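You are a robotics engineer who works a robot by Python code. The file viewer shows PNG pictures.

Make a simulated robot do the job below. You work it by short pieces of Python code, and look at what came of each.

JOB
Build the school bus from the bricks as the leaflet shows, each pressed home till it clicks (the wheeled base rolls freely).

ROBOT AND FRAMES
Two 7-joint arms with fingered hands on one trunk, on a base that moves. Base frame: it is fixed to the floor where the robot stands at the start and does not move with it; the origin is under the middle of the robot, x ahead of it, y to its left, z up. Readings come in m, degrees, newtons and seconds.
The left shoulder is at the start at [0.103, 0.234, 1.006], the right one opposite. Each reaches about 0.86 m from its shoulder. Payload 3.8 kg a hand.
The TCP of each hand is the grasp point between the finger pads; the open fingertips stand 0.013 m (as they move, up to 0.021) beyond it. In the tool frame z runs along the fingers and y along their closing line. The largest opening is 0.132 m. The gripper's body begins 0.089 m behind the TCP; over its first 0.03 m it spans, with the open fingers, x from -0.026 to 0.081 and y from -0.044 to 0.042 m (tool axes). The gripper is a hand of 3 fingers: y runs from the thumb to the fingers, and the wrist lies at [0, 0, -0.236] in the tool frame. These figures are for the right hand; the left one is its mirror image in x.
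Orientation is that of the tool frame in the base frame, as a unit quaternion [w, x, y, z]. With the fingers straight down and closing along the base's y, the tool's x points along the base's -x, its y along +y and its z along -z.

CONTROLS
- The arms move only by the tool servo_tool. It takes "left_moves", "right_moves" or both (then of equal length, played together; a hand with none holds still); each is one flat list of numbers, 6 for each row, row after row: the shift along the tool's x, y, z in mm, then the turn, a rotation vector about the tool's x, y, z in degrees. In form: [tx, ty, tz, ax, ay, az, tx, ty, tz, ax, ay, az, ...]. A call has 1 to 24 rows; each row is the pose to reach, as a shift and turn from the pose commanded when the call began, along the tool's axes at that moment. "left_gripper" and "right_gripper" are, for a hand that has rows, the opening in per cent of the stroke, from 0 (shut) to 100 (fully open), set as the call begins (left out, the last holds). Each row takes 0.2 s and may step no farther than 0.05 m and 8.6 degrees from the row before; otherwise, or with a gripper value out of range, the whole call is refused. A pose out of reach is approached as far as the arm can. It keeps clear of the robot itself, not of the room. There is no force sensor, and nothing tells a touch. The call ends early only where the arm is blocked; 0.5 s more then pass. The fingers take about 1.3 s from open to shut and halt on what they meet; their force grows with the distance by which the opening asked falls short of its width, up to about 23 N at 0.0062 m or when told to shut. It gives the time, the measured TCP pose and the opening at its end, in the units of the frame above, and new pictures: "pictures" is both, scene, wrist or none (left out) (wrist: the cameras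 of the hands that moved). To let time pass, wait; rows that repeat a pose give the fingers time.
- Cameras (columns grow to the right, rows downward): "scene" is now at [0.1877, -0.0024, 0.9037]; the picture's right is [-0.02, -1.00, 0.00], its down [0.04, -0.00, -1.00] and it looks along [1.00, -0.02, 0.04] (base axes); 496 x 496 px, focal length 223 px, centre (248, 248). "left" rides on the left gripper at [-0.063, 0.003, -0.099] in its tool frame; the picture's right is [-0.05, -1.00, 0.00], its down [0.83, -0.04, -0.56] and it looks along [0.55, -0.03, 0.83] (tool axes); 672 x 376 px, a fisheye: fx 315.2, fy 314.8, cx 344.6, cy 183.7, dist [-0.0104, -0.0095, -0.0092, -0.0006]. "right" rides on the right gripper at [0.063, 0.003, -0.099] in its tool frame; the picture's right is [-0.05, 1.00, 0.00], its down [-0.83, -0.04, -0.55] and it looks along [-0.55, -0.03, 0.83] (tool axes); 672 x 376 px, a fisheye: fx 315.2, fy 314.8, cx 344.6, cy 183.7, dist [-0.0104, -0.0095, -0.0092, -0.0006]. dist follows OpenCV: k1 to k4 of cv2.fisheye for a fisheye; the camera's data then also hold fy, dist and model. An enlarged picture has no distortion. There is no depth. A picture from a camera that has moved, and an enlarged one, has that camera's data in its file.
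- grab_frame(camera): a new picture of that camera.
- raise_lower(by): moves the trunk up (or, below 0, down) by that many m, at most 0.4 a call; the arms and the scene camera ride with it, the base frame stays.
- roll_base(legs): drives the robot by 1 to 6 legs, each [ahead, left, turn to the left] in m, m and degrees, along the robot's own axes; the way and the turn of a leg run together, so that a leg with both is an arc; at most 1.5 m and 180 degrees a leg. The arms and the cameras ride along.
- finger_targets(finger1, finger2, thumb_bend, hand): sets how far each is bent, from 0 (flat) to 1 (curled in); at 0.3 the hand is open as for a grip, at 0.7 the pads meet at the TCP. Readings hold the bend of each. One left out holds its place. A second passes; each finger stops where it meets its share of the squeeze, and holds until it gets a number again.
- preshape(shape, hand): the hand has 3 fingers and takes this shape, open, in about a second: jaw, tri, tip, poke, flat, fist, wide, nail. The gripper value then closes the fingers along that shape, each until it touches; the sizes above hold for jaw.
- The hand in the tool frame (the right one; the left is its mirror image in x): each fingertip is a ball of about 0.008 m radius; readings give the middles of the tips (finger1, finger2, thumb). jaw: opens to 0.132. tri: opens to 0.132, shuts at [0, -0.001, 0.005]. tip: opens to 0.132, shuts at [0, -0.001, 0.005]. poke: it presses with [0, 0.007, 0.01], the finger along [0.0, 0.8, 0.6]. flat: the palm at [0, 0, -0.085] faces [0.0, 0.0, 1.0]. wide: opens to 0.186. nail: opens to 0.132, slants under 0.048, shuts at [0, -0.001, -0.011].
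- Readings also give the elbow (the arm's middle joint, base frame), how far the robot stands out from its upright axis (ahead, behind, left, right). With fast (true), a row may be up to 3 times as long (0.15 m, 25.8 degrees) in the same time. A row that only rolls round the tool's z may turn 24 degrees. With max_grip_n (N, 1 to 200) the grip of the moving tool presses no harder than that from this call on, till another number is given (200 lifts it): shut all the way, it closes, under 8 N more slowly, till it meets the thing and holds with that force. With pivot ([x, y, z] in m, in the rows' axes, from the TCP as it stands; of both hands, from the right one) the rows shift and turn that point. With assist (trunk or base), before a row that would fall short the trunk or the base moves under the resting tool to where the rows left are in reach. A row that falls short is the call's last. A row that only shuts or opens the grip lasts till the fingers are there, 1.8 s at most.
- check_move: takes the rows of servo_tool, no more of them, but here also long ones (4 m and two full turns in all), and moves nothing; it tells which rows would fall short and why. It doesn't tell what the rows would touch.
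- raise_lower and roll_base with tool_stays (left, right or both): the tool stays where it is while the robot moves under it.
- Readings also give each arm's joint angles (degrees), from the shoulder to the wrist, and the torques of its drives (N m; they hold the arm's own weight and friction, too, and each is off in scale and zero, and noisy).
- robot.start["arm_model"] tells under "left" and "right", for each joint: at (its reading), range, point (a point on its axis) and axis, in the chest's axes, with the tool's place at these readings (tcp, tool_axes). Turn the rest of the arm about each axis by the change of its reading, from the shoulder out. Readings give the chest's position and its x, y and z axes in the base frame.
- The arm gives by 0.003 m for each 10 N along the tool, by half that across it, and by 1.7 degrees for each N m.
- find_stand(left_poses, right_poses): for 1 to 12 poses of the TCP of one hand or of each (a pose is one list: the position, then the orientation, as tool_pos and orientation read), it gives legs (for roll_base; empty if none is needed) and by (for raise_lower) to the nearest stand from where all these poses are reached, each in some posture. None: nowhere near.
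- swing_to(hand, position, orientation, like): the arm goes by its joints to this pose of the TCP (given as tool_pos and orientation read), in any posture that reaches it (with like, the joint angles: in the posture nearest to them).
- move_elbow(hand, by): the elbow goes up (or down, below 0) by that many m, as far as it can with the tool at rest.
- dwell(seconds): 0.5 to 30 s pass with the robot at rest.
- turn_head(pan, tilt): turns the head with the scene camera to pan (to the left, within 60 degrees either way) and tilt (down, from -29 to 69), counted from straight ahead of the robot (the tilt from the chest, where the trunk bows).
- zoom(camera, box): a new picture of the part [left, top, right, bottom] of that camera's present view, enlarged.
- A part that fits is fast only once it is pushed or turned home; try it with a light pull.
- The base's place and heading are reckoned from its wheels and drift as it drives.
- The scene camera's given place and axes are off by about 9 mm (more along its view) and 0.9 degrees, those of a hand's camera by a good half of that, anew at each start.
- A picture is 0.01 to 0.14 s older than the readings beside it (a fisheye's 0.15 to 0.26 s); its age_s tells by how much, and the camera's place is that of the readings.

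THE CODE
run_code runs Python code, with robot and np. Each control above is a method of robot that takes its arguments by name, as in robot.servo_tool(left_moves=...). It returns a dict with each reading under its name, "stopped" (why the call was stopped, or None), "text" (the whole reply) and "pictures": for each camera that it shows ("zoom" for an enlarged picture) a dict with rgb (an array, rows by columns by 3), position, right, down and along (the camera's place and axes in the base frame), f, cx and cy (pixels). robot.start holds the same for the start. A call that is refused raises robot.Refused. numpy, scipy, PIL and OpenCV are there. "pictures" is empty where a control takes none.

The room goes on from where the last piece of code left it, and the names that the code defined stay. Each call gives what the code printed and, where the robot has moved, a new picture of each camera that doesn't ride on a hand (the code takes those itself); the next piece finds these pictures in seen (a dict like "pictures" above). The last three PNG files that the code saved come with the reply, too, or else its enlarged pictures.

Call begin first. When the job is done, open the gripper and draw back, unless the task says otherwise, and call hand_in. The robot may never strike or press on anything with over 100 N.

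Request:
begin()

```text
The code runs in /workdir/runs/start0.
time: 0.0
left_tool_pos: [0.4012, 0.1796, 0.9773]
left_orientation: [0.0, 0.0, 1.0, 0.0]
left_width: 0.132
left_shape: jaw
left_bend: [0.3, 0.3, 0.3]
left_fingertips: [[-0.0116, 0.0738, 0.0053], [0.0118, 0.0739, 0.0042], [-0.0004, -0.0752, 0.0041]]
left_joint angles: [119.2, 71.7, -42.5, 118.8, -62.7, 115.2, -6.7]
left_joint torques: [9.94, 3.25, 6.3, -2.13, -0.05, -0.08, -0.07]
left_elbow: [0.3445, 0.4369, 1.0726]
right_tool_pos: [0.418, -0.1357, 0.9592]
right_orientation: [0.002, 0.0, 1.0, 0.0]
right_width: 0.1319
right_shape: jaw
right_bend: [0.3, 0.3, 0.3]
right_fingertips: [[0.0118, 0.074, 0.0049], [-0.0116, 0.0742, 0.0051], [-0.0005, -0.0755, 0.0039]]
right_joint angles: [118.8, 62.3, -44.2, 115.7, 111.5, -115.2, -3.0]
right_joint torques: [13.78, 2.78, 5.42, -0.97, 0.24, 0.11, 0.05]
right_elbow: [0.377, -0.3969, 1.0581]
trunk travel left (down, up): [-0.3, 0.182]
robot x, y, heading: [-0.001, -0.0038, 0.2]
stands out: [0.488, 0.289, 0.512, 0.471]
chest position: [0.0541, 0.0, 1.0013]
chest axes: [[0.8433, 0.0, -0.5375], [0.0, 1.0, 0.0], [0.5375, 0.0, 0.8433]]
head pan, tilt: [-1.3, -2.5]
at 0 s; pictures: scene
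```

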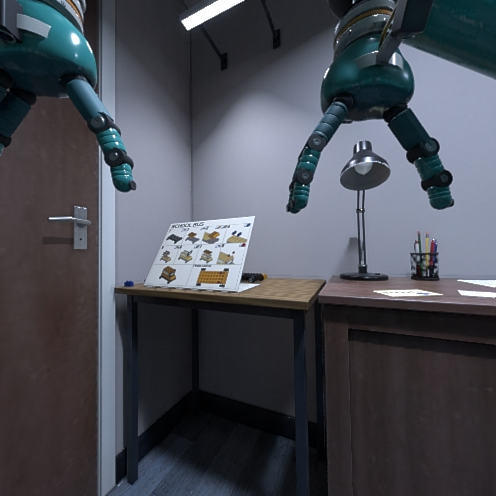

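```python
import json
print({k:v for k,v in robot.start.items() if k not in('pictures','text')})
r=robot.zoom(camera='scene',box=[135,205,275,305])
print(r['text'])
from PIL import Image
z=r['pictures']['zoom']; print({k:v for k,v in z.items() if k!='rgb'}, z['rgb'].shape)
```

```text
{'stopped': None, 'time': 0.0, 'left_tool_pos': [0.4012, 0.1796, 0.9773], 'left_orientation': [0.0, 0.0, 1.0, 0.0], 'left_width': 0.132, 'left_shape': 'jaw', 'left_bend': [0.3, 0.3, 0.3], 'left_fingertips': [[-0.0116, 0.0738, 0.0053], [0.0118, 0.0739, 0.0042], [-0.0004, -0.0752, 0.0041]], 'left_joint angles': [119.2, 71.7, -42.5, 118.8, -62.7, 115.2, -6.7], 'left_joint torques': [9.94, 3.25, 6.3, -2.13, -0.05, -0.08, -0.07], 'left_elbow': [0.3445, 0.4369, 1.0726], 'right_tool_pos': [0.418, -0.1357, 0.9592], 'right_orientation': [0.002, 0.0, 1.0, 0.0], 'right_width': 0.1319, 'right_shape': 'jaw', 'right_bend': [0.3, 0.3, 0.3], 'right_fingertips': [[0.0118, 0.074, 0.0049], [-0.0116, 0.0742, 0.0051], [-0.0005, -0.0755, 0.0039]], 'right_joint angles': [118.8, 62.3, -44.2, 115.7, 111.5, -115.2, -3.0], 'right_joint torques': [13.78, 2.78, 5.42, -0.97, 0.24, 0.11, 0.05], 'right_elbow': [0.377, -0.3969, 1.0581], 'trunk travel left (down, up)': [-0.3, 0.182], 'robot x, y, heading': [-0.001, -0.0038, 0.2], 'stands out': [0.488, 0.289, 0.512, 0.471], 'chest position': [0.0541, 0.0, 1.0013], 'chest axes': [[0.8433, 0.0, -0.5375], [0.0, 1.0, 0.0], [0.5375, 0.0, 0.8433]], 'head pan, tilt': [-1.3, -2.5], 'arm_model': {'left': {'at': [119.21, 71.68, -42.47, 118.82, -62.69, 115.16, -6.68], 'range': [[-66.0, 170.0], [-23.0, 147.0], [-147.0, 147.0], [2.0, 144.0], [-164.0, 164.0], [-115.0, 115.0], [-172.0, 172.0]], 'point': [[0.02, 0.1739, 0.0], [0.0378, 0.2339, 0.029], [0.0868, 0.3011, 0.0785], [0.2048, 0.4386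, 0.2162], [0.2063, 0.3618, 0.2798], [0.1781, 0.1799, 0.3638], [0.2077, 0.1799, 0.3175]], 'axis': [[0.0, -0.9553, -0.2955], [-0.488, -0.2579, 0.8338], [-0.5069, -0.6939, -0.5114], [0.8536, -0.3218, -0.4096], [0.1395, 0.8989, -0.4153], [0.8376, 0.1166, 0.5337], [-0.5374, 0.0001, 0.8433]], 'slides': [False, False, False, False, False, False, False], 'tcp': [0.3051, 0.1799, 0.1645], 'tool_axes': [[-0.8433, -0.0004, -0.5374], [-0.0003, 1.0, -0.0003], [0.5374, -0.0001, -0.8433]]}, 'right': {'at': [118.79, 62.29, -44.2, 115.67, 111.53, -115.16, -3.03], 'range': [[-66.0, 170.0], [-23.0, 147.0], [-147.0, 147.0], [2.0, 144.0], [-164.0, 164.0], [-115.0, 115.0], [-172.0, 172.0]], 'point': [[0.02, -0.1739, 0.0], [0.0379, -0.234, 0.0289], [0.0977, -0.2897, 0.0805], [0.2399, -0.3983, 0.2212], [0.2395, -0.3183, 0.2807], [0.2012, -0.1353, 0.3583], [0.2309, -0.1353, 0.312]], 'axis': [[0.0, -0.9553, 0.2955], [0.4816, -0.259, -0.8372], [0.6186, -0.5763, 0.5341], [-0.7808, -0.3752, 0.4996], [-0.1891, 0.904, 0.3834], [0.8404, -0.0529, 0.5393], [0.5401, -0.0005, -0.8416]], 'slides': [False, False, False, False, False, False, False], 'tcp': [0.3289, -0.1354, 0.1594], 'tool_axes': [[-0.8416, 0.0, -0.5401], [0.0002, 1.0, -0.0004], [0.5401, -0.0005, -0.8416]]}}}
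3.54 times; it has an f, cx and cy of its own
{'position': array([ 0.1877, -0.0024,  0.9037]), 'right': array([-0.0234, -0.9997,  0.    ]), 'down': array([ 0.0428, -0.001 , -0.9991]), 'along': array([ 0.9988, -0.0234,  0.0428]), 'f': 791.2, 'cx': 400.3, 'cy': 223.2, 'age_s': 0.047} (496, 496, 3)
at 0 s; pictures: 002_zoom.png
```

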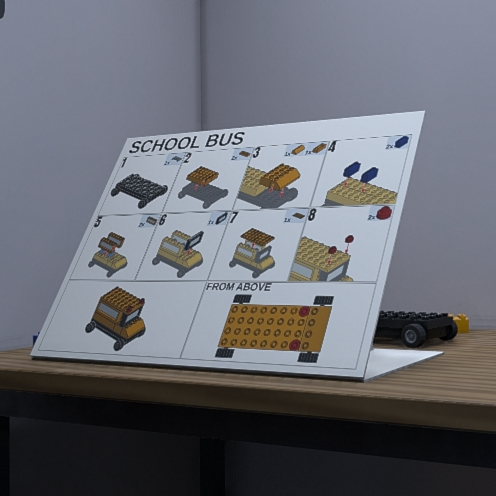

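```python
r=robot.raise_lower(by=0.18)
print(r['text'])
ims=[]
for pan in (55,0,-55):
    r=robot.turn_head(pan=pan,tilt=20)
    p=r['pictures']['scene']; print({k:v for k,v in p.items() if k!='rgb'})
    ims.append(p['rgb'])
Image.fromarray(np.hstack(ims)).save('pan.png')
r=robot.turn_head(pan=10,tilt=15)
```

```text
time: 3.4
left_tool_pos: [0.4011, 0.1806, 1.1554]
left_orientation: [-0.001, -0.001, 1.0, 0.0]
left_width: 0.132
left_shape: jaw
left_bend: [0.3, 0.3, 0.3]
left_fingertips: [[-0.0116, 0.0738, 0.0053], [0.0118, 0.0739, 0.0042], [-0.0004, -0.0752, 0.0041]]
left_joint angles: [93.8, 60.4, -46.2, 104.8, -73.0, 114.8, -19.5]
left_joint torques: [12.19, 4.6, 7.49, -1.41, -0.03, 0.0, -0.06]
left_elbow: [0.2844, 0.4226, 1.2588]
right_tool_pos: [0.4194, -0.1348, 1.1393]
right_orientation: [0.002, 0.0, 1.0, 0.0]
right_width: 0.1319
right_shape: jaw
right_bend: [0.3, 0.3, 0.3]
right_fingertips: [[0.0118, 0.074, 0.0049], [-0.0116, 0.0742, 0.0051], [-0.0005, -0.0755, 0.0039]]
right_joint angles: [93.7, 51.7, -46.9, 100.8, 101.8, -114.7, -17.0]
right_joint torques: [15.81, 4.22, 6.36, -0.29, 0.18, 0.06, 0.12]
right_elbow: [0.313, -0.3837, 1.2461]
trunk travel left (down, up): [-0.48, 0.002]
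robot x, y, heading: [-0.001, -0.0038, 0.2]
stands out: [0.489, 0.28, 0.495, 0.456]
chest position: [-0.0156, 0.0003, 1.1825]
chest axes: [[0.9911, 0.0, -0.1328], [0.0, 1.0, 0.0], [0.1328, 0.0, 0.9911]]
head pan, tilt: [-1.3, -0.1]
{'position': array([0.1814, 0.0754, 1.0769]), 'right': array([ 0.7175, -0.6966,  0.    ]), 'down': array([-0.2387, -0.2458, -0.9395]), 'along': array([ 0.6544,  0.6741, -0.3426]), 'f': 223.3, 'cx': 248.0, 'cy': 248.0, 'age_s': 0.044}
{'position': array([0.2133, 0.    , 1.0769]), 'right': array([ 2.e-04, -1.e+00,  0.e+00]), 'down': array([-3.427e-01, -1.000e-04, -9.395e-01]), 'along': array([ 9.395e-01,  2.000e-04, -3.427e-01]), 'f': 223.3, 'cx': 248.0, 'cy': 248.0, 'age_s': 0.041}
{'position': array([ 0.1813, -0.0756,  1.0769]), 'right': array([-0.7184, -0.6956,  0.    ]), 'down': array([-0.2384,  0.2462, -0.9395]), 'along': array([ 0.6535, -0.6749, -0.3427]), 'f': 223.3, 'cx': 248.0, 'cy': 248.0, 'age_s': 0.037}
at 10 s; pictures: scene, pan.png
```

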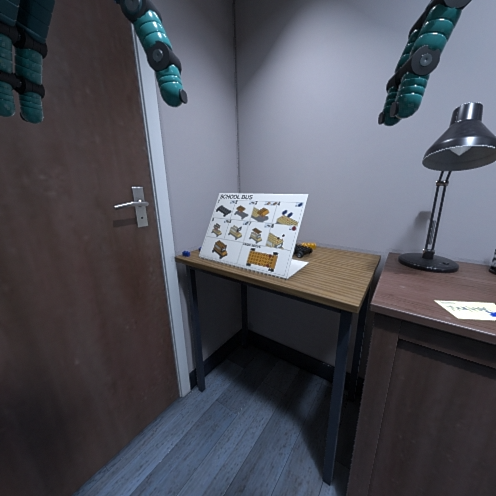

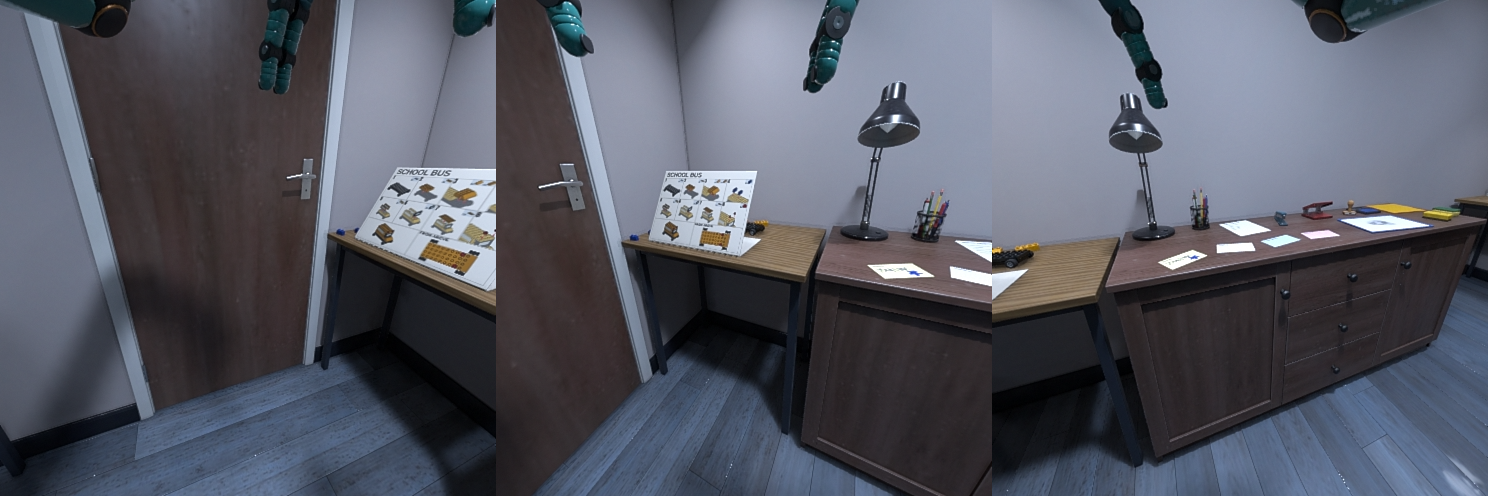

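```python
import cv2
from scipy.spatial.transform import Rotation as Rot
np.set_printoptions(precision=4,suppress=True,linewidth=150)
def ray(p,u,v):
    if p.get('dist') is not None:
        K=np.array([[p['f'],0,p['cx']],[0,p.get('fy',p['f']),p['cy']],[0,0,1.]])
        x,y=cv2.fisheye.undistortPoints(np.array([[[u,v]]],float),K,np.array(p['dist'],float))[0,0]
    else:
        x,y=(u-p['cx'])/p['f'],(v-p['cy'])/p['f']
    d=np.array(p['along'])+x*np.array(p['right'])+y*np.array(p['down'])
    return d/np.linalg.norm(d)
def hit(p,u,v,z):
    d=ray(p,u,v);o=np.array(p['position']);return o+d*(z-o[2])/d[2]
def proj(p,X):
    X=np.atleast_2d(X)-np.array(p['position'])
    c=np.stack([X@p['right'],X@p['down'],X@p['along']],1)
    if p.get('dist') is not None:
        rr=np.hypot(c[:,0],c[:,1])+1e-12;th=np.arctan2(rr,c[:,2]);k=p['dist']
        td=th*(1+k[0]*th**2+k[1]*th**4+k[2]*th**6+k[3]*th**8)
        return np.stack([p['f']*td*c[:,0]/rr+p['cx'],p.get('fy',p['f'])*td*c[:,1]/rr+p['cy']],1)
    return np.stack([p['f']*c[:,0]/c[:,2]+p['cx'],p['f']*c[:,1]/c[:,2]+p['cy']],1)
def tri(obs):
    A=np.zeros((3,3));b=np.zeros(3)
    for p,u,v in obs:
        d=ray(p,u,v);M=np.eye(3)-np.outer(d,d);A+=M;b+=M@np.array(p['position'])
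    return np.linalg.solve(A,b)
p=seen['scene']
print({k:v for k,v in p.items() if k!='rgb'})
for n,(u,v) in dict(legR=(329,484),legL=(201,391),door1=(181,398),door0=(78,496),corner=(246,343)).items():
    print(n,hit(p,u,v,0))
for z in (0.72,0.75,0.78):
  for n,(u,v) in dict(FR=(359,305),FL=(175,256),BR=(381,254),leafR=(288,278),leafL=(197,256)).items():
    print(z,n,hit(p,u,v,z))
r=robot.zoom(camera='scene',box=[165,170,385,390])
```

```text
{'position': array([0.2122, 0.0185, 1.086 ]), 'right': array([ 0.1751, -0.9845,  0.    ]), 'down': array([-0.2563, -0.0456, -0.9655]), 'along': array([ 0.9506,  0.1691, -0.2603]), 'f': 223.3, 'cx': 248.0, 'cy': 248.0, 'age_s': 0.021}
legR [ 0.8424 -0.1818  0.    ]
legL [1.1388 0.4476 0.    ]
door1 [1.0796 0.5369 0.    ]
door0 [0.6463 0.7258 0.    ]
corner [1.5716 0.275  0.    ]
0.72 FR [ 0.9144 -0.2212  0.72  ]
0.72 FL [1.3096 0.6258 0.72  ]
0.72 BR [ 1.5522 -0.5166  0.72  ]
0.72 leafR [1.1014 0.0059 0.72  ]
0.72 leafL [1.331  0.5054 0.72  ]
0.75 FR [ 0.8568 -0.2016  0.75  ]
0.75 FL [1.2196 0.576  0.75  ]
0.75 BR [ 1.4424 -0.4728  0.75  ]
0.75 leafR [1.0285 0.007  0.75  ]
0.75 leafL [1.2393 0.4655 0.75  ]
0.78 FR [ 0.7993 -0.1819  0.78  ]
0.78 FL [1.1297 0.5262 0.78  ]
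0.78 BR [ 1.3325 -0.4289  0.78  ]
0.78 leafR [0.9556 0.008  0.78  ]
0.78 leafL [1.1476 0.4256 0.78  ]
at 10 s; pictures: 009_zoom.png
```

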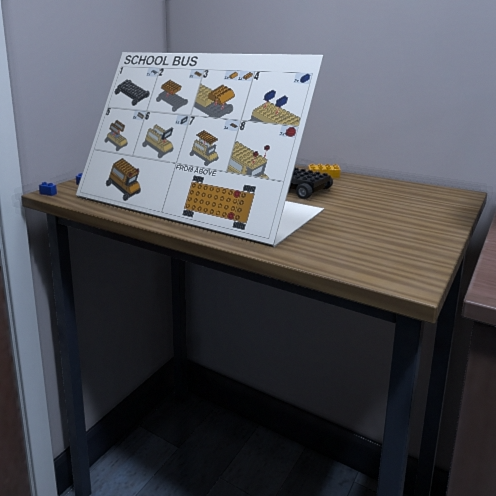

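```python
r=robot.roll_base(legs=[[0,0,-25],[0.15,0.30,0]])
print(r['text'])
r=robot.turn_head(pan=10,tilt=15)
p=r['pictures']['scene'];print({k:v for k,v in p.items() if k!='rgb'})
```

```text
time: 14.0
left_tool_pos: [0.7097, 0.2015, 1.1562]
left_orientation: [0.0, 0.22, 0.976, 0.0]
left_width: 0.132
left_shape: jaw
left_bend: [0.3, 0.3, 0.3]
left_fingertips: [[-0.0116, 0.0738, 0.0053], [0.0118, 0.0739, 0.0042], [-0.0004, -0.0752, 0.0041]]
left_joint angles: [93.9, 60.4, -46.1, 104.8, -72.9, 114.8, -19.5]
left_joint torques: [12.19, 3.57, 7.47, -1.16, -0.07, -0.05, -0.07]
left_elbow: [0.7075, 0.4663, 1.2591]
right_tool_pos: [0.5894, -0.0922, 1.1393]
right_orientation: [0.001, 0.221, 0.975, -0.002]
right_width: 0.1319
right_shape: jaw
right_bend: [0.3, 0.3, 0.3]
right_fingertips: [[0.0118, 0.074, 0.0049], [-0.0116, 0.0742, 0.0051], [-0.0005, -0.0755, 0.0039]]
right_joint angles: [93.8, 51.8, -46.8, 100.9, 101.9, -114.8, -16.9]
right_joint torques: [15.33, 3.96, 6.08, 0.05, 0.19, 0.02, 0.05]
right_elbow: [0.3888, -0.2682, 1.2453]
trunk travel left (down, up): [-0.479, 0.002]
robot x, y, heading: [0.2673, 0.2114, -25.7]
stands out: [0.489, 0.28, 0.496, 0.455]
chest position: [0.2569, 0.2174, 1.182]
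chest axes: [[0.8946, -0.4266, -0.1332], [0.4303, 0.9027, -0.0009], [0.1207, -0.0565, 0.9911]]
head pan, tilt: [10.1, 15.1]
{'position': array([0.4689, 0.1349, 1.086 ]), 'right': array([-0.2655, -0.9641,  0.0001]), 'down': array([-0.251 ,  0.0691, -0.9655]), 'along': array([ 0.9309, -0.2563, -0.2604]), 'f': 223.3, 'cx': 248.0, 'cy': 248.0, 'age_s': 0.047}
at 15 s; pictures: scene
```

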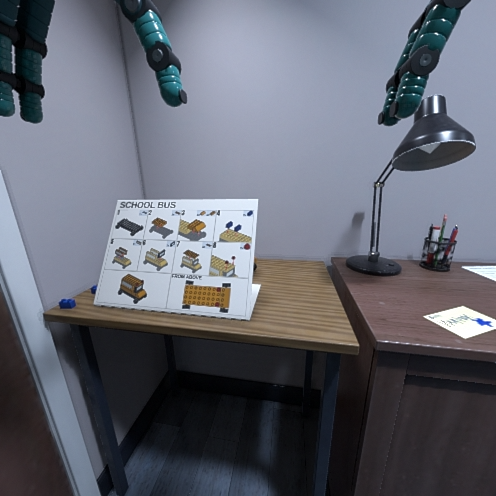

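```python
p1=p
for z in (0.76,0.78):
  for n,(u,v) in dict(FR=(359,347),FL=(43,314),BR=(324,260),leafR=(250,320),leafL=(93,305),footR=(261,285),blue=(67,305)).items():
    print(z,n,hit(p,u,v,z))
r=robot.zoom(camera='scene',box=[105,193,188,276])
r=robot.zoom(camera='scene',box=[178,197,261,280])
r=robot.zoom(camera='scene',box=[85,170,265,350])
```

```text
0.76 FR [ 0.7945 -0.1989  0.76  ]
0.76 FL [1.1261 0.5226 0.76  ]
0.76 BR [ 1.3324 -0.4714  0.76  ]
0.76 leafR [ 0.9522 -0.0035  0.76  ]
0.76 leafL [1.1449 0.4118 0.76  ]
0.76 footR [ 1.1466 -0.0985  0.76  ]
0.76 blue [1.1647 0.484  0.76  ]
0.78 FR [ 0.7746 -0.1784  0.78  ]
0.78 FL [1.0858 0.4988 0.78  ]
0.78 BR [ 1.2794 -0.4342  0.78  ]
0.78 leafR [0.9226 0.005  0.78  ]
0.78 leafL [1.1034 0.3948 0.78  ]
0.78 footR [ 1.105  -0.0842  0.78  ]
0.78 blue [1.122  0.4626 0.78  ]
at 15 s; pictures: 013_zoom.png, 014_zoom.png, 015_zoom.png
```

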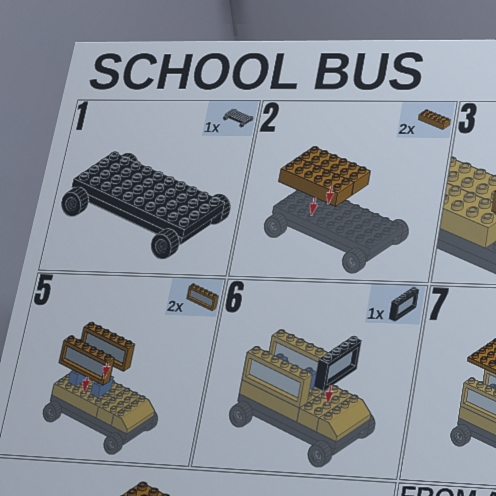

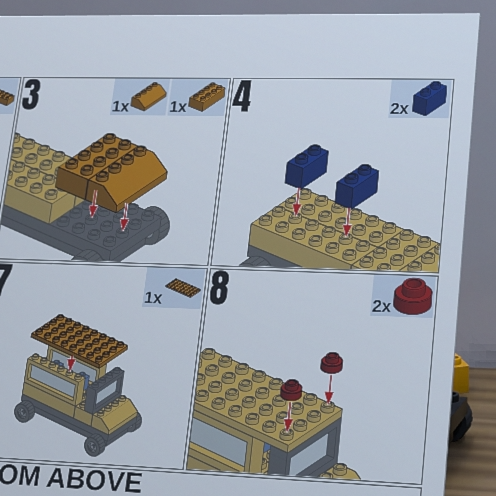

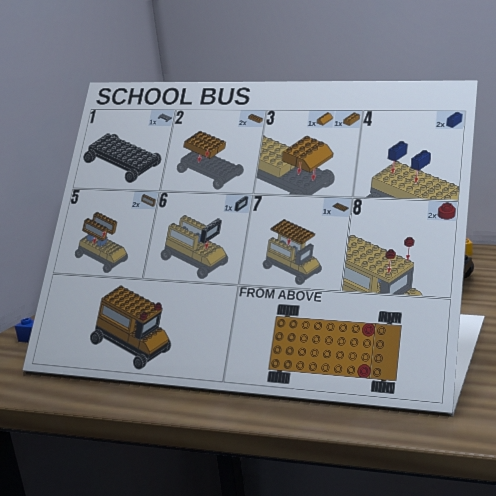

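```python
p0={'position': np.array([0.2122, 0.0185, 1.086 ]), 'right': np.array([ 0.1751, -0.9845,  0.    ]), 'down': np.array([-0.2563, -0.0456, -0.9655]), 'along': np.array([ 0.9506,  0.1691, -0.2603]), 'f': 223.3, 'cx': 248.0, 'cy': 248.0}
O=np.array([0.785,-0.19,0]);hT=np.radians(-24.6)
RT=Rot.from_euler('z',hT).as_matrix()
def toT(X): return (np.array(X)-O)@RT
def frT(X): return np.array(X)@RT.T+O
for n,a,b in [('FR',(359,305),(359,347)),('FL',(175,256),(43,314)),('BR',(381,254),(324,260)),('leafTL',(219,193),(117,199)),('leafTR',(309,194),(259,199)),('leafBR',(288,278),(250,320)),('leafBL',(197,256),(93,305)),('foot',(309,262),(261,285)),('lamptop',(468,103),(431,96)),('lampL',(422,163),(392,166)),('lampbase',(429,263),(373,266)),('blue',(186,253),(67,303))]:
    X=tri([(p0,*a),(p1,*b)]);print(n,X,toT(X))
```

```text
FR [ 0.7629 -0.1677  0.7955] [-0.0294  0.0111  0.7955]
FL [0.9965 0.4494 0.8242] [-0.0738  0.6694  0.8242]
BR [ 1.1876 -0.3703  0.8171] [0.4411 0.0036 0.8171]
leafTL [1.1022 0.2967 1.0624] [0.0858 0.5745 1.0624]
leafTR [ 1.0309 -0.0497  1.0616] [0.1652 0.2299 1.0616]
leafBR [0.8935 0.0112 0.8027] [0.0149 0.2282 0.8027]
leafBL [0.9933 0.354  0.8317] [-0.0371  0.5813  0.8317]
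foot [ 1.0522 -0.0676  0.8086] [0.192  0.2225 0.8086]
lamptop [ 0.8923 -0.3885  1.2777] [ 0.1802 -0.1358  1.2777]
lampL [ 0.8931 -0.3153  1.1403] [ 0.1504 -0.0689  1.1403]
lampbase [ 1.0606 -0.4794  0.8265] [ 0.3711 -0.1484  0.8265]
blue [1.0214 0.4141 0.8317] [-0.0365  0.6477  0.8317]
at 15 s; pictures: none, as the robot has not moved
```

```python
S={}
def upd(r):
    global S
    if 'left_tool_pos' in r: S=r
    if r.get('stopped'): print('STOPPED:',r['stopped'])
    return r
def q2R(q): return Rot.from_quat([q[1],q[2],q[3],q[0]]).as_matrix()
def R2q(R):
    q=Rot.from_matrix(R).as_quat();return [q[3],q[0],q[1],q[2]]
def pose(h): return np.array(S[h+'_tool_pos']),q2R(S[h+'_orientation'])
def rows_to(h,P,R,step=0.04,astep=7.5,frm=None):
    p0,R0=pose(h) if frm is None else frm
    d=R0.T@(np.array(P)-p0)*1000
    rv=Rot.from_matrix(R0.T@R).as_rotvec(degrees=True)
    n=max(1,int(np.ceil(np.linalg.norm(d)/1000/step)),int(np.ceil(np.linalg.norm(rv)/astep)))
    return [np.r_[d*i/n,rv*i/n] for i in range(1,n+1)]
def flat(rows): return [float(x) for r in rows for x in r]
def st(h):
    p,R=pose(h);print(h,'T',toT(p),'elbowT',toT(S[h+'_elbow']),'w',S[h+'_width'],'q',S[h+'_joint angles'])
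r=upd(robot.roll_base(legs=[[0.2,0.04,1]]))
print(r['text'])
st('left');st('right')
print(toT([*S['robot x, y, heading'][:2],0]))
```

```text
time: 17.2
left_tool_pos: [0.9072, 0.1579, 1.1567]
left_orientation: [0.0, 0.213, 0.977, 0.0]
left_width: 0.132
left_shape: jaw
left_bend: [0.3, 0.3, 0.3]
left_fingertips: [[-0.0116, 0.0738, 0.0053], [0.0118, 0.0739, 0.0042], [-0.0004, -0.0752, 0.0041]]
left_joint angles: [93.9, 60.4, -46.1, 104.8, -72.9, 114.8, -19.5]
left_joint torques: [11.03, 4.29, 6.89, -1.29, -0.13, -0.13, -0.07]
left_elbow: [0.9025, 0.4266, 1.2615]
right_tool_pos: [0.7915, -0.1365, 1.1404]
right_orientation: [0.003, 0.214, 0.977, -0.001]
right_width: 0.1319
right_shape: jaw
right_bend: [0.3, 0.3, 0.3]
right_fingertips: [[0.0118, 0.074, 0.0049], [-0.0116, 0.0742, 0.0051], [-0.0005, -0.0755, 0.0039]]
right_joint angles: [93.8, 51.8, -46.8, 100.9, 101.9, -114.8, -16.9]
right_joint torques: [15.0, 4.24, 5.9, -0.27, 0.1, 0.16, 0.02]
right_elbow: [0.593, -0.3151, 1.2444]
trunk travel left (down, up): [-0.479, 0.002]
robot x, y, heading: [0.4686, 0.1636, -25.0]
stands out: [0.487, 0.28, 0.495, 0.456]
chest position: [0.4544, 0.1676, 1.1815]
chest axes: [[0.9008, -0.4137, -0.132], [0.4173, 0.9088, 0.0001], [0.1199, -0.0551, 0.9913]]
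head pan, tilt: [10.1, 15.1]
left T [-0.0337  0.3672  1.1567] elbowT [-0.1498  0.6095  1.2615] w 0.132 q [93.9, 60.4, -46.1, 104.8, -72.9, 114.8, -19.5]
right T [-0.0164  0.0513  1.1404] elbowT [-0.1225 -0.1937  1.2444] w 0.1319 q [93.8, 51.8, -46.8, 100.9, 101.9, -114.8, -16.9]
[-0.4349  0.1898  0.    ]
at 17 s; pictures: scene
```

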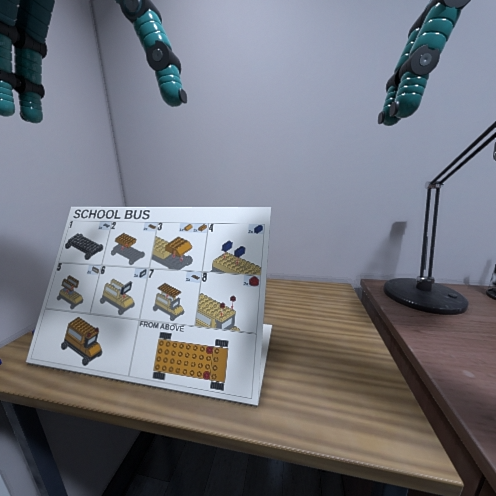

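```python
p2=seen['scene']
def zoomcat(cam,boxes,name,cols=2):
    ims=[];ps=[]
    for b in boxes:
        z=robot.zoom(camera=cam,box=list(b))['pictures']['zoom'];ims.append(z['rgb']);ps.append(z)
    H=max(i.shape[0] for i in ims);W=max(i.shape[1] for i in ims)
    rows=(len(ims)+cols-1)//cols
    out=np.zeros((rows*H,cols*W,3),np.uint8)
    for k,i in enumerate(ims): out[(k//cols)*H:(k//cols)*H+i.shape[0],(k%cols)*W:(k%cols)*W+i.shape[1]]=i
    Image.fromarray(out).save(name);return ps
ps=zoomcat('scene',[(50,210,130,290),(95,210,175,290),(143,210,223,290),(195,210,275,290),(40,258,120,338),(85,258,165,338)],'leaf1.png',3)
ps=zoomcat('scene',[(135,258,215,338),(190,260,270,340),(42,305,122,385),(145,320,235,410)],'leaf2.png',2)
a=robot.grab_frame(camera='left')['pictures']['left'];b=robot.grab_frame(camera='right')['pictures']['right']
print({k:v for k,v in a.items() if k!='rgb'})
Image.fromarray(np.vstack([a['rgb'],b['rgb']])).save('w.png')
```

```text
{'position': array([0.9662, 0.1339, 1.2556]), 'right': array([-0.3685, -0.9297, -0.0012]), 'down': array([-0.7741,  0.3062,  0.5542]), 'along': array([-0.5148,  0.205 , -0.8324]), 'f': 315.2, 'cx': 344.6, 'cy': 183.7, 'fy': 314.8, 'dist': array([-0.0104, -0.0095, -0.0092, -0.0006]), 'model': 'fisheye', 'age_s': 0.251}
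at 17 s; pictures: leaf1.png, leaf2.png, w.png
```

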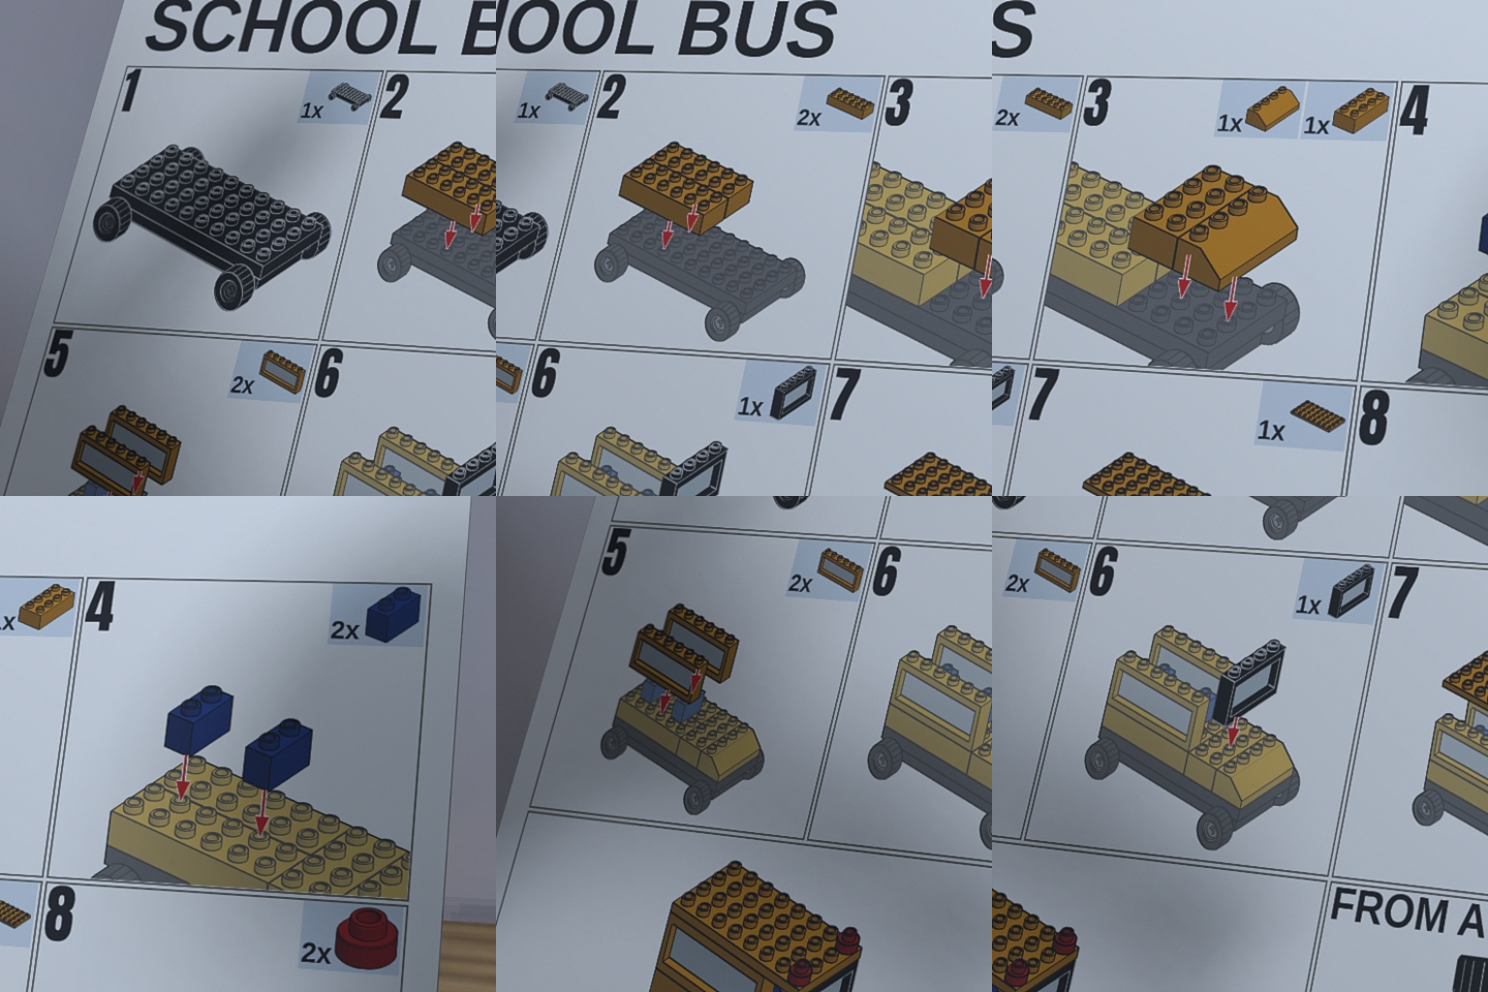

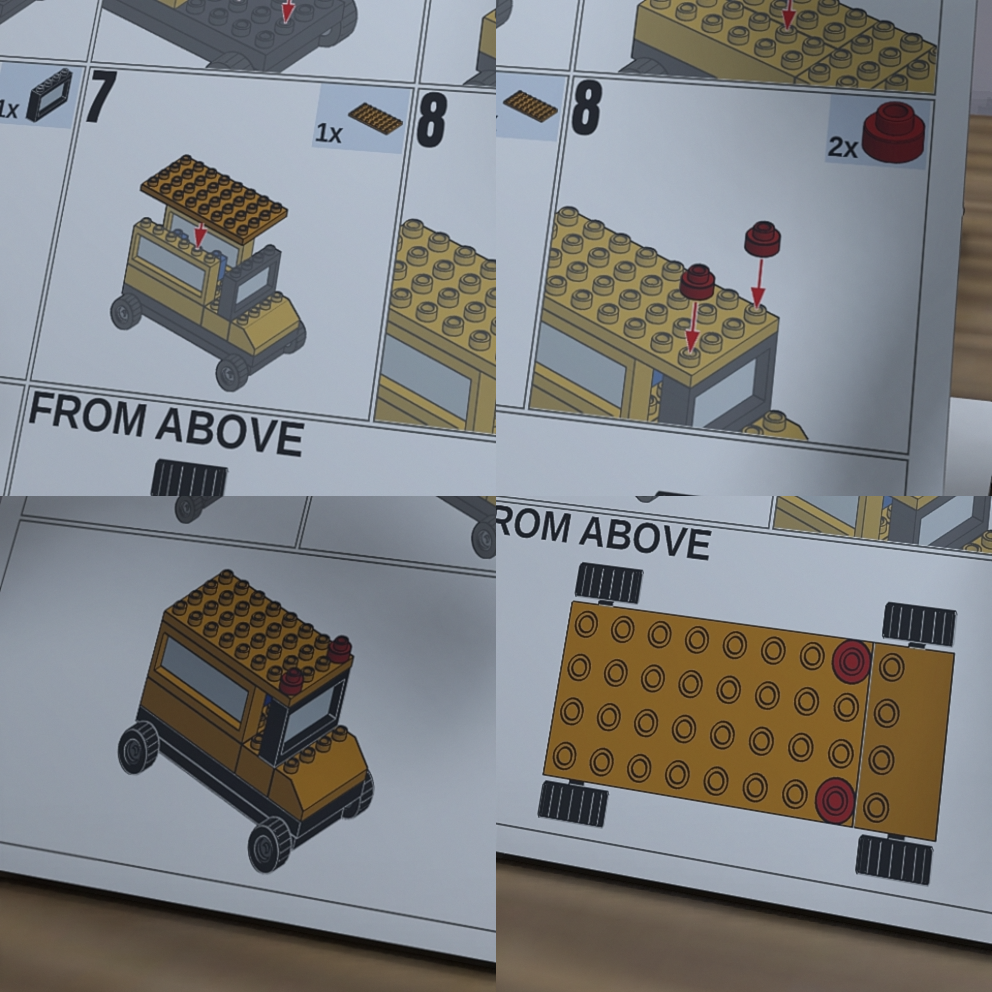

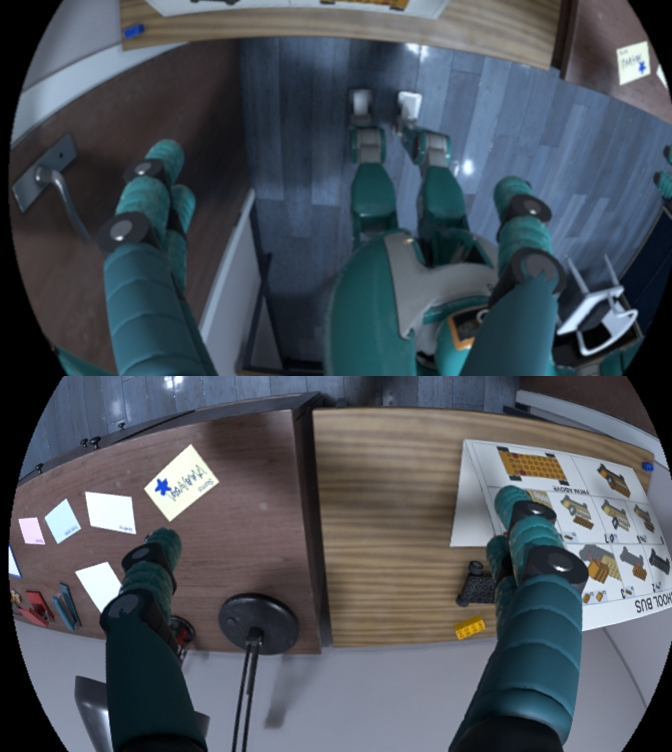

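```python
r=upd(robot.turn_head(pan=-25,tilt=5));p3=r['pictures']['scene']
pw=b
for n,a_,b_ in [('leafTR',(271,207),None)]: pass
for z in (0.77,0.78,0.8):
    print(z,'scene FR',toT(hit(p2,461,483,z)),'BR',toT(hit(p2,351,283,z)),'leafBR',toT(hit(p2,258,404,z)),'leafBL',toT(hit(p2,26,362,z)))
    print(z,'wrist FR',toT(hit(b,313,409-376,z)),'BR',toT(hit(b,331,645-376,z)),'leafBR',toT(hit(b,464,440-376,z)),'leafBL',toT(hit(b,641,461-376,z)))
for n,a_,b_ in [('FR',(461,483),(313,33)),('BR',(351,283),(331,269)),('leafBR',(258,404),(464,64)),('leafBL',(26,362),(641,85)),('foot',(272,325),(451,170)),('TR',(271,207),(582,254))]:
    print(n,toT(tri([(p2,*a_),(b,*b_)])))
```

```text
0.77 scene FR [-0.0117  0.0023  0.77  ] BR [ 0.5404 -0.0202  0.77  ] leafBR [0.0422 0.2365 0.77  ] leafBL [0.0501 0.6773 0.77  ]
0.77 wrist FR [-0.0289  0.0045  0.77  ] BR [ 0.4673 -0.008   0.77  ] leafBR [0.0225 0.2326 0.77  ] leafBL [0.0101 0.6989 0.77  ]
0.78 scene FR [-0.0183  0.0088  0.78  ] BR [ 0.5163 -0.0131  0.78  ] leafBR [0.0338 0.2355 0.78  ] leafBL [0.0415 0.6624 0.78  ]
0.78 wrist FR [-0.03    0.0056  0.78  ] BR [ 0.4556 -0.0067  0.78  ] leafBR [0.0203 0.2287 0.78  ] leafBL [0.0082 0.6851 0.78  ]
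0.8 scene FR [-0.0316  0.0216  0.8   ] BR [0.4681 0.0012 0.8   ] leafBR [0.0171 0.2335 0.8   ] leafBL [0.0243 0.6325 0.8   ]
0.8 wrist FR [-0.0322  0.0077  0.8   ] BR [ 0.4322 -0.004   0.8   ] leafBR [0.0159 0.2211 0.8   ] leafBL [0.0044 0.6575 0.8   ]
FR [-0.0273  0.0102  0.7881]
BR [0.424  0.0052 0.8135]
leafBR [0.0203 0.2297 0.7915]
leafBL [-0.0032  0.5911  0.8378]
foot [0.2019 0.2237 0.7979]
TR [0.1027 0.2411 1.0772]
at 19 s; pictures: scene
```

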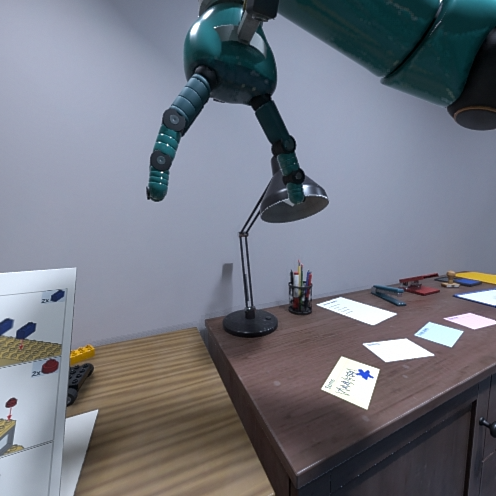

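```python
for n,obs in [('lamptop',[(p1,431,96),(p3,283,152),(p0,468,103)]),('lamp rim c',[(p1,434,156),(p3,294,208),(p0,460,157)]),('elbow',[(p1,378,184),(p3,243,234),(p2,435,186)]),('leafTR',[(p1,259,199),(p2,271,207),(p3,76,268)])]:
    print(n,toT(tri(obs)))
def Rdown(yaw):  # yaw in table frame, deg; tool x -> -x', y-> +y' at yaw 0
    return RT@Rot.from_euler('z',yaw,degrees=True).as_matrix()@np.diag([-1.,1,-1])
rows=rows_to('right',frT([0.13,0.2,1.16]),Rdown(0))
print(robot.check_move(right_moves=flat(rows))['text'])
```

```text
lamptop [ 0.1904 -0.1387  1.2768]
lamp rim c [ 0.1458 -0.1408  1.1513]
elbow [ 0.3776 -0.126   1.092 ]
leafTR [0.1323 0.2279 1.0563]
every row is in reach
right fingertips at the last pose, as now bent (base frame): [[1.005, 0.011, 1.156], [1.027, 0.001, 1.156], [0.954, -0.13, 1.157]]
at 19 s; pictures: scene
```

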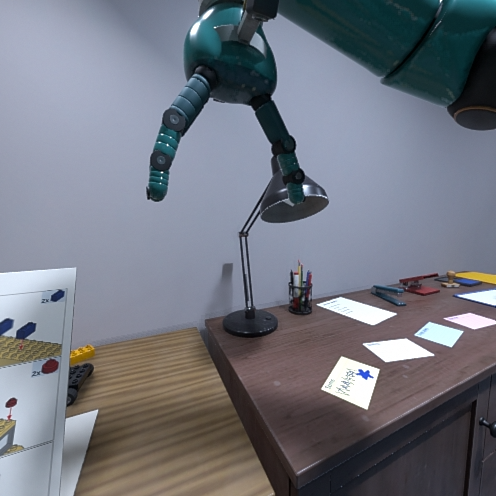

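```python
def mv(h,P,R,step=0.04,astep=7.5,grip=None,pics=None,**kw):
    rows=rows_to(h,P,R,step,astep)
    out=None
    while True:
        rows=rows_to(h,P,R,step,astep)
        more=len(rows)>24
        a={h+'_moves':flat(rows[:24])}
        if grip is not None: a[h+'_gripper']=grip
        if pics and not more: a['pictures']=pics
        out=upd(robot.servo_tool(**a,**kw))
        if not more or out.get('stopped'): break
    return out
def wshot(h,name=None,scale=2):
    p=robot.grab_frame(camera=h)['pictures'][h]
    if name: Image.fromarray(p['rgb']).resize((672*scale,376*scale),Image.BICUBIC).save(name)
    return p
r=mv('left',frT([-0.10,0.45,1.16]),Rdown(0));st('left')
r=mv('right',frT([0.03,0.2,1.16]),Rdown(0));st('right')
r=mv('right',frT([0.12,0.25,1.16]),Rdown(0));st('right')
w1=wshot('right','w.png')
```

```text
left T [-0.1021  0.4497  1.1583] elbowT [-0.254   0.6899  1.3029] w 0.132 q [97.3, 85.1, -54.3, 119.6, -61.2, 105.6, -27.0]
right T [0.0302 0.1984 1.1595] elbowT [-0.1073 -0.0586  1.3234] w 0.1319 q [115.4, 31.9, -69.9, 71.9, 107.6, -102.6, -22.2]
right T [0.1057 0.2459 1.1604] elbowT [-0.1376  0.0977  1.3068] w 0.1319 q [122.2, 4.7, -73.1, 14.5, 100.7, -106.7, -52.8]
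at 23 s; pictures: scene, w.png
```

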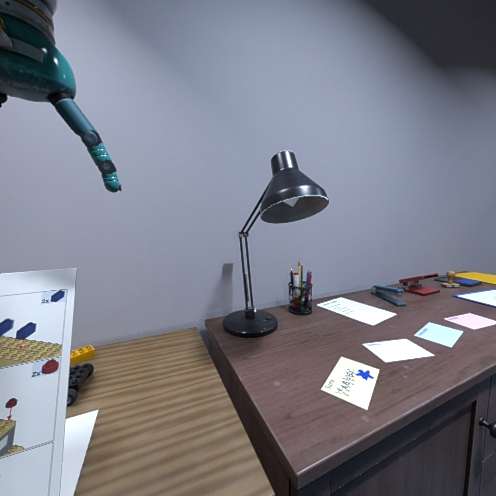

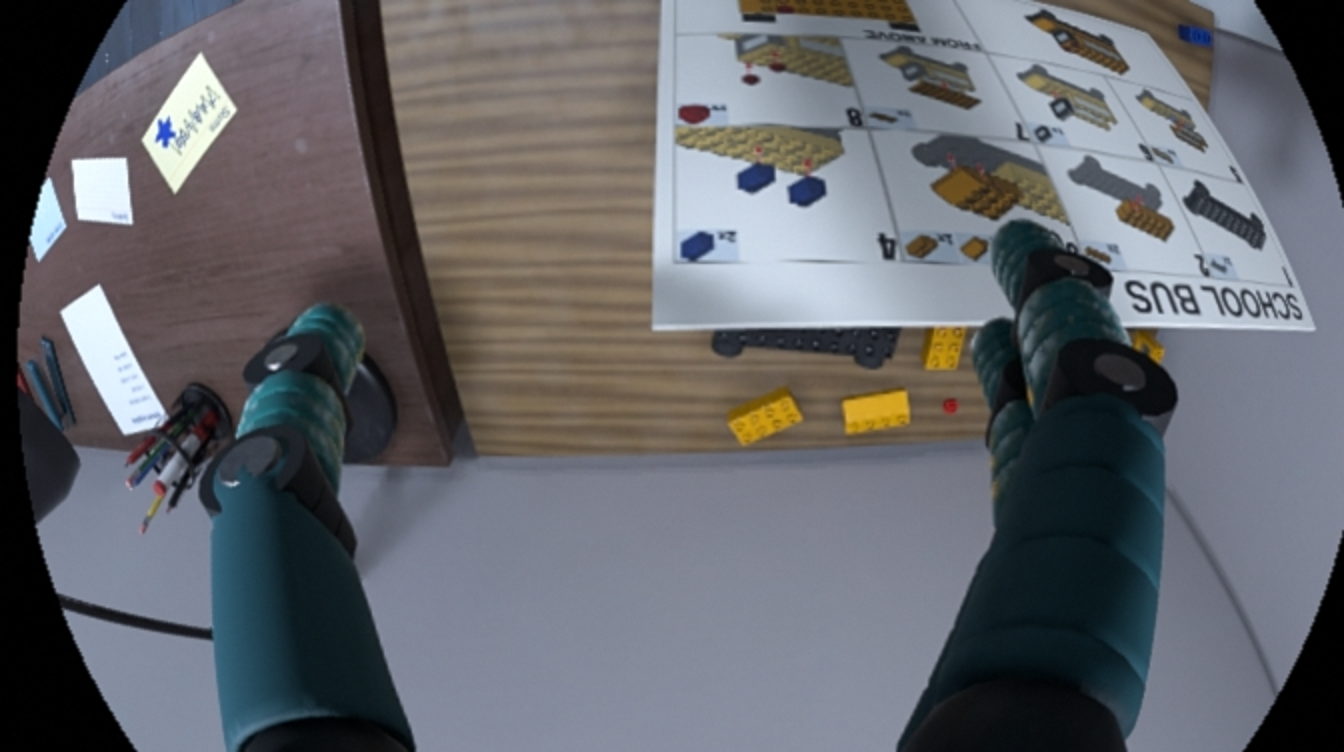

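```python
print(S['stands out'])
r=upd(robot.move_elbow(hand='left',by=-0.06));st('left');print(S['stands out'])
wl=wshot('left','w.png')
```

```text
[0.591, 0.28, 0.568, 0.315]
left T [-0.101   0.4478  1.159 ] elbowT [-0.2235  0.6844  1.2564] w 0.132 q [84.3, 78.3, -35.2, 118.9, -63.8, 114.9, -21.8]
[0.591, 0.28, 0.569, 0.316]
at 24 s; pictures: scene, w.png
```

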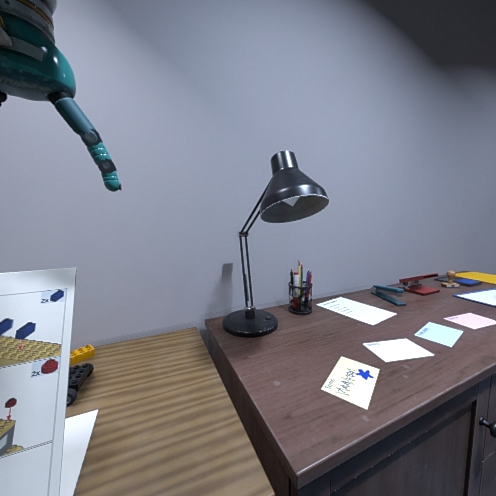

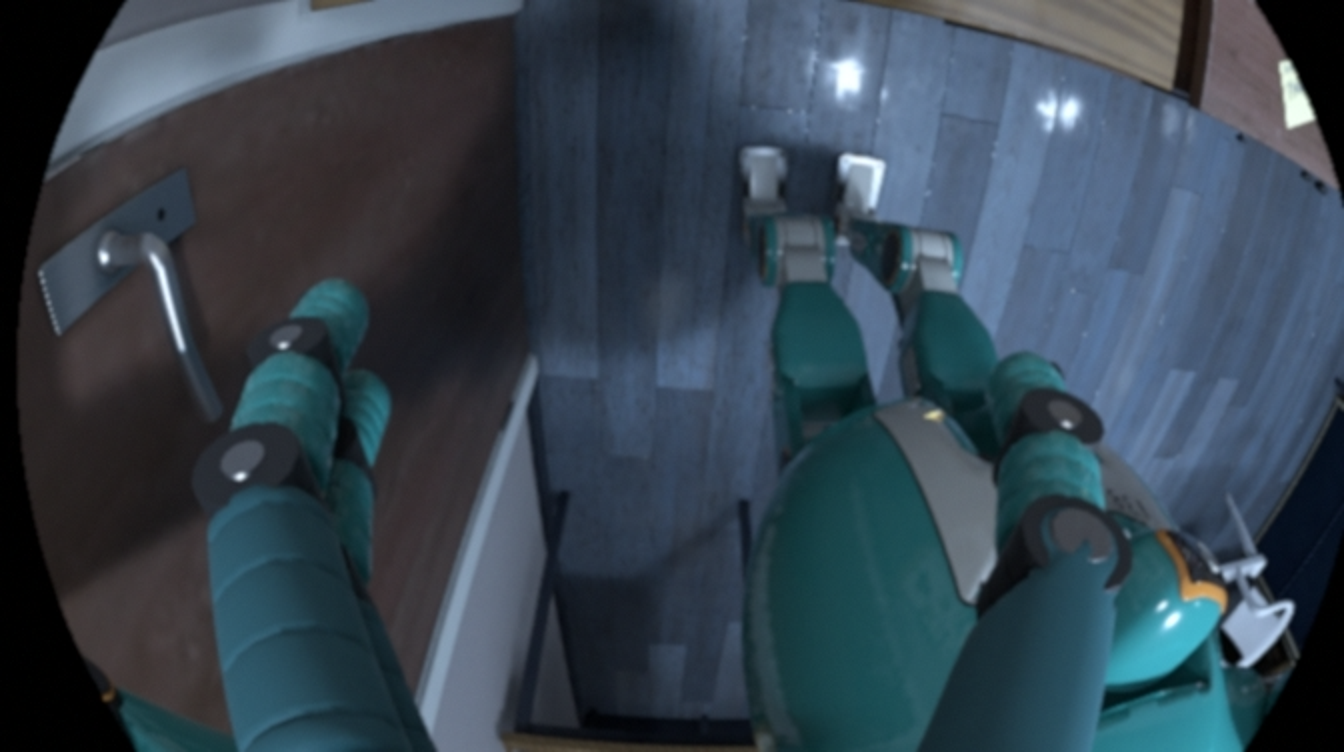

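```python
print(toT(hit(wl,519/2,20/2,0)),toT(hit(wl,532/2,350/2,0)), 'feet',toT(hit(wl,763/2,148/2,0.03)),toT(hit(wl,862/2,155/2,0.03)))
print('handle',toT(tri([(wl,110/2,250/2),(a,42,175)])),toT(tri([(wl,215/2,415/2),(a,88,245)])))
print('chest',toT(tri([(wl,935/2,413/2),(a,404,241)])),'knee',toT(tri([(wl,800/2,220/2),(a,368,130)])))
print('doorbottom far',toT(tri([(wl,535/2,355/2),(a,254,186)])))
AM=robot.start['arm_model']
def chestT():
    return np.array(S['chest position']),np.array(S['chest axes']).T
def fk(h,q,ch=None):
    m=AM[h];pts=np.array(m['point']);ax=np.array(m['axis']);dq=np.radians(np.array(q)-np.array(m['at']))
    R=np.eye(3);t=np.zeros(3);P=[];A=[]
    for i in range(7):
        P.append(R@pts[i]+t);A.append(R@ax[i])
        Ri=Rot.from_rotvec(ax[i]/np.linalg.norm(ax[i])*dq[i]).as_matrix()
        t=R@(pts[i]-Ri@pts[i])+t;R=R@Ri
    tcp=R@np.array(m['tcp'])+t;Rt=R@np.array(m['tool_axes']).T
    c,Rc=chestT() if ch is None else ch
    return np.array(P)@Rc.T+c,Rc@tcp+c,Rc@Rt,np.array(A)@Rc.T
for h in('left','right'):
    P,tcp,Rt,A=fk(h,S[h+'_joint angles']);print(toT(P),toT(tcp),toT(S[h+'_tool_pos']),toT(S[h+'_elbow']));print(Rt-pose(h)[1])
```

```text
[-0.082  0.783  0.   ] [-0.8476  0.7899  0.    ] feet [-0.3286  0.292   0.03  ] [-0.3228  0.0886  0.03  ]
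handle [-0.1333  0.7827  1.0207] [-0.2333  0.7111  1.0381]
chest [-0.2904  0.2646  0.9227] knee [-0.3294  0.2847  0.4381]
doorbottom far [-0.9946  0.8415 -0.2115]
[[-0.4284  0.3608  1.1798]
 [-0.4059  0.4243  1.1945]
 [-0.357   0.5066  1.2088]
 [-0.2232  0.6838  1.2586]
 [-0.1686  0.6186  1.3107]
 [-0.1005  0.4482  1.396 ]
 [-0.1003  0.4482  1.3411]] [-0.1002  0.4482  1.1597] [-0.101   0.4478  1.159 ] [-0.2235  0.6844  1.2564]
[[-0.0001 -0.0003  0.0028]
 [-0.0002  0.0002 -0.0014]
 [-0.0032 -0.0001  0.    ]]
[[-0.4288  0.013   1.1797]
 [-0.4077 -0.0469  1.207 ]
 [-0.3227 -0.0128  1.238 ]
 [-0.1346  0.0944  1.3082]
 [-0.0458  0.1263  1.3404]
 [ 0.1072  0.2451  1.3991]
 [ 0.1072  0.2451  1.3441]] [0.1073 0.2448 1.1627] [0.106  0.2455 1.1608] [-0.1335  0.0975  1.3087]
[[ 0.0009  0.0019  0.002 ]
 [ 0.002  -0.0008  0.0002]
 [-0.0017  0.0011  0.    ]]
at 24 s; pictures: none, as the robot has not moved
```

```python
r=mv('left',frT([-0.03,0.45,1.16]),Rdown(0));st('left');print(S['stands out'])
r=mv('left',frT([0.06,0.46,1.16]),Rdown(0));st('left');print(S['stands out'])
```

```text
left T [-0.0303  0.4507  1.1574] elbowT [-0.2013  0.6634  1.2715] w 0.132 q [92.3, 74.4, -49.1, 104.7, -70.8, 112.5, -33.0]
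[0.591, 0.28, 0.547, 0.315]
left T [0.0604 0.4609 1.1639] elbowT [-0.1735  0.6244  1.3052] w 0.132 q [105.0, 67.5, -68.6, 81.5, -74.6, 107.1, -49.7]
[0.591, 0.28, 0.502, 0.315]
at 26 s; pictures: scene
```

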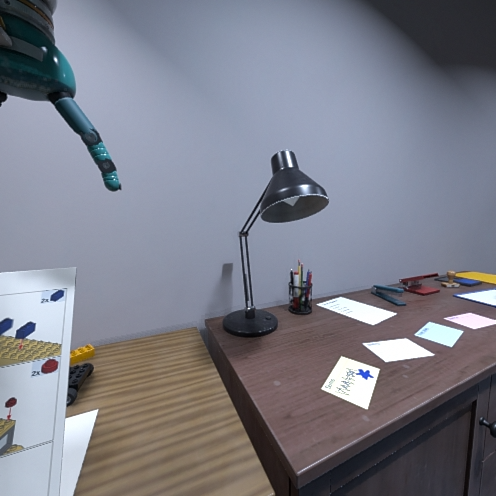

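```python
r=upd(robot.turn_head(pan=12,tilt=18));p4=r['pictures']['scene']
def zoomAt(cam,pc,X,half):
    u,v=proj(pc,X)[0];return robot.zoom(camera=cam,box=[float(u-half),float(v-half),float(u+half),float(v+half)])['pictures']['zoom']
def leafpt(u,v):
    d=ray(p2,u,v);o=p2['position'];A=frT([0.02,0.23,0.8]);n=np.cross(frT([0.13,0.23,1.056])-A,RT[:,1]);return o+d*((A-o)@n)/(d@n)
ims=[zoomAt('scene',p4,leafpt(u,v),34)['rgb'] for u,v in [(236,255),(117,298),(70,292),(172,252)]]
Image.fromarray(ims[0]).resize((1240,1240),Image.LANCZOS).save('s4.png')
Image.fromarray(np.hstack(ims[1:3])).resize((1984,992),Image.LANCZOS).save('s56.png')
```

```text
at 27 s; pictures: scene, s4.png, s56.png
```

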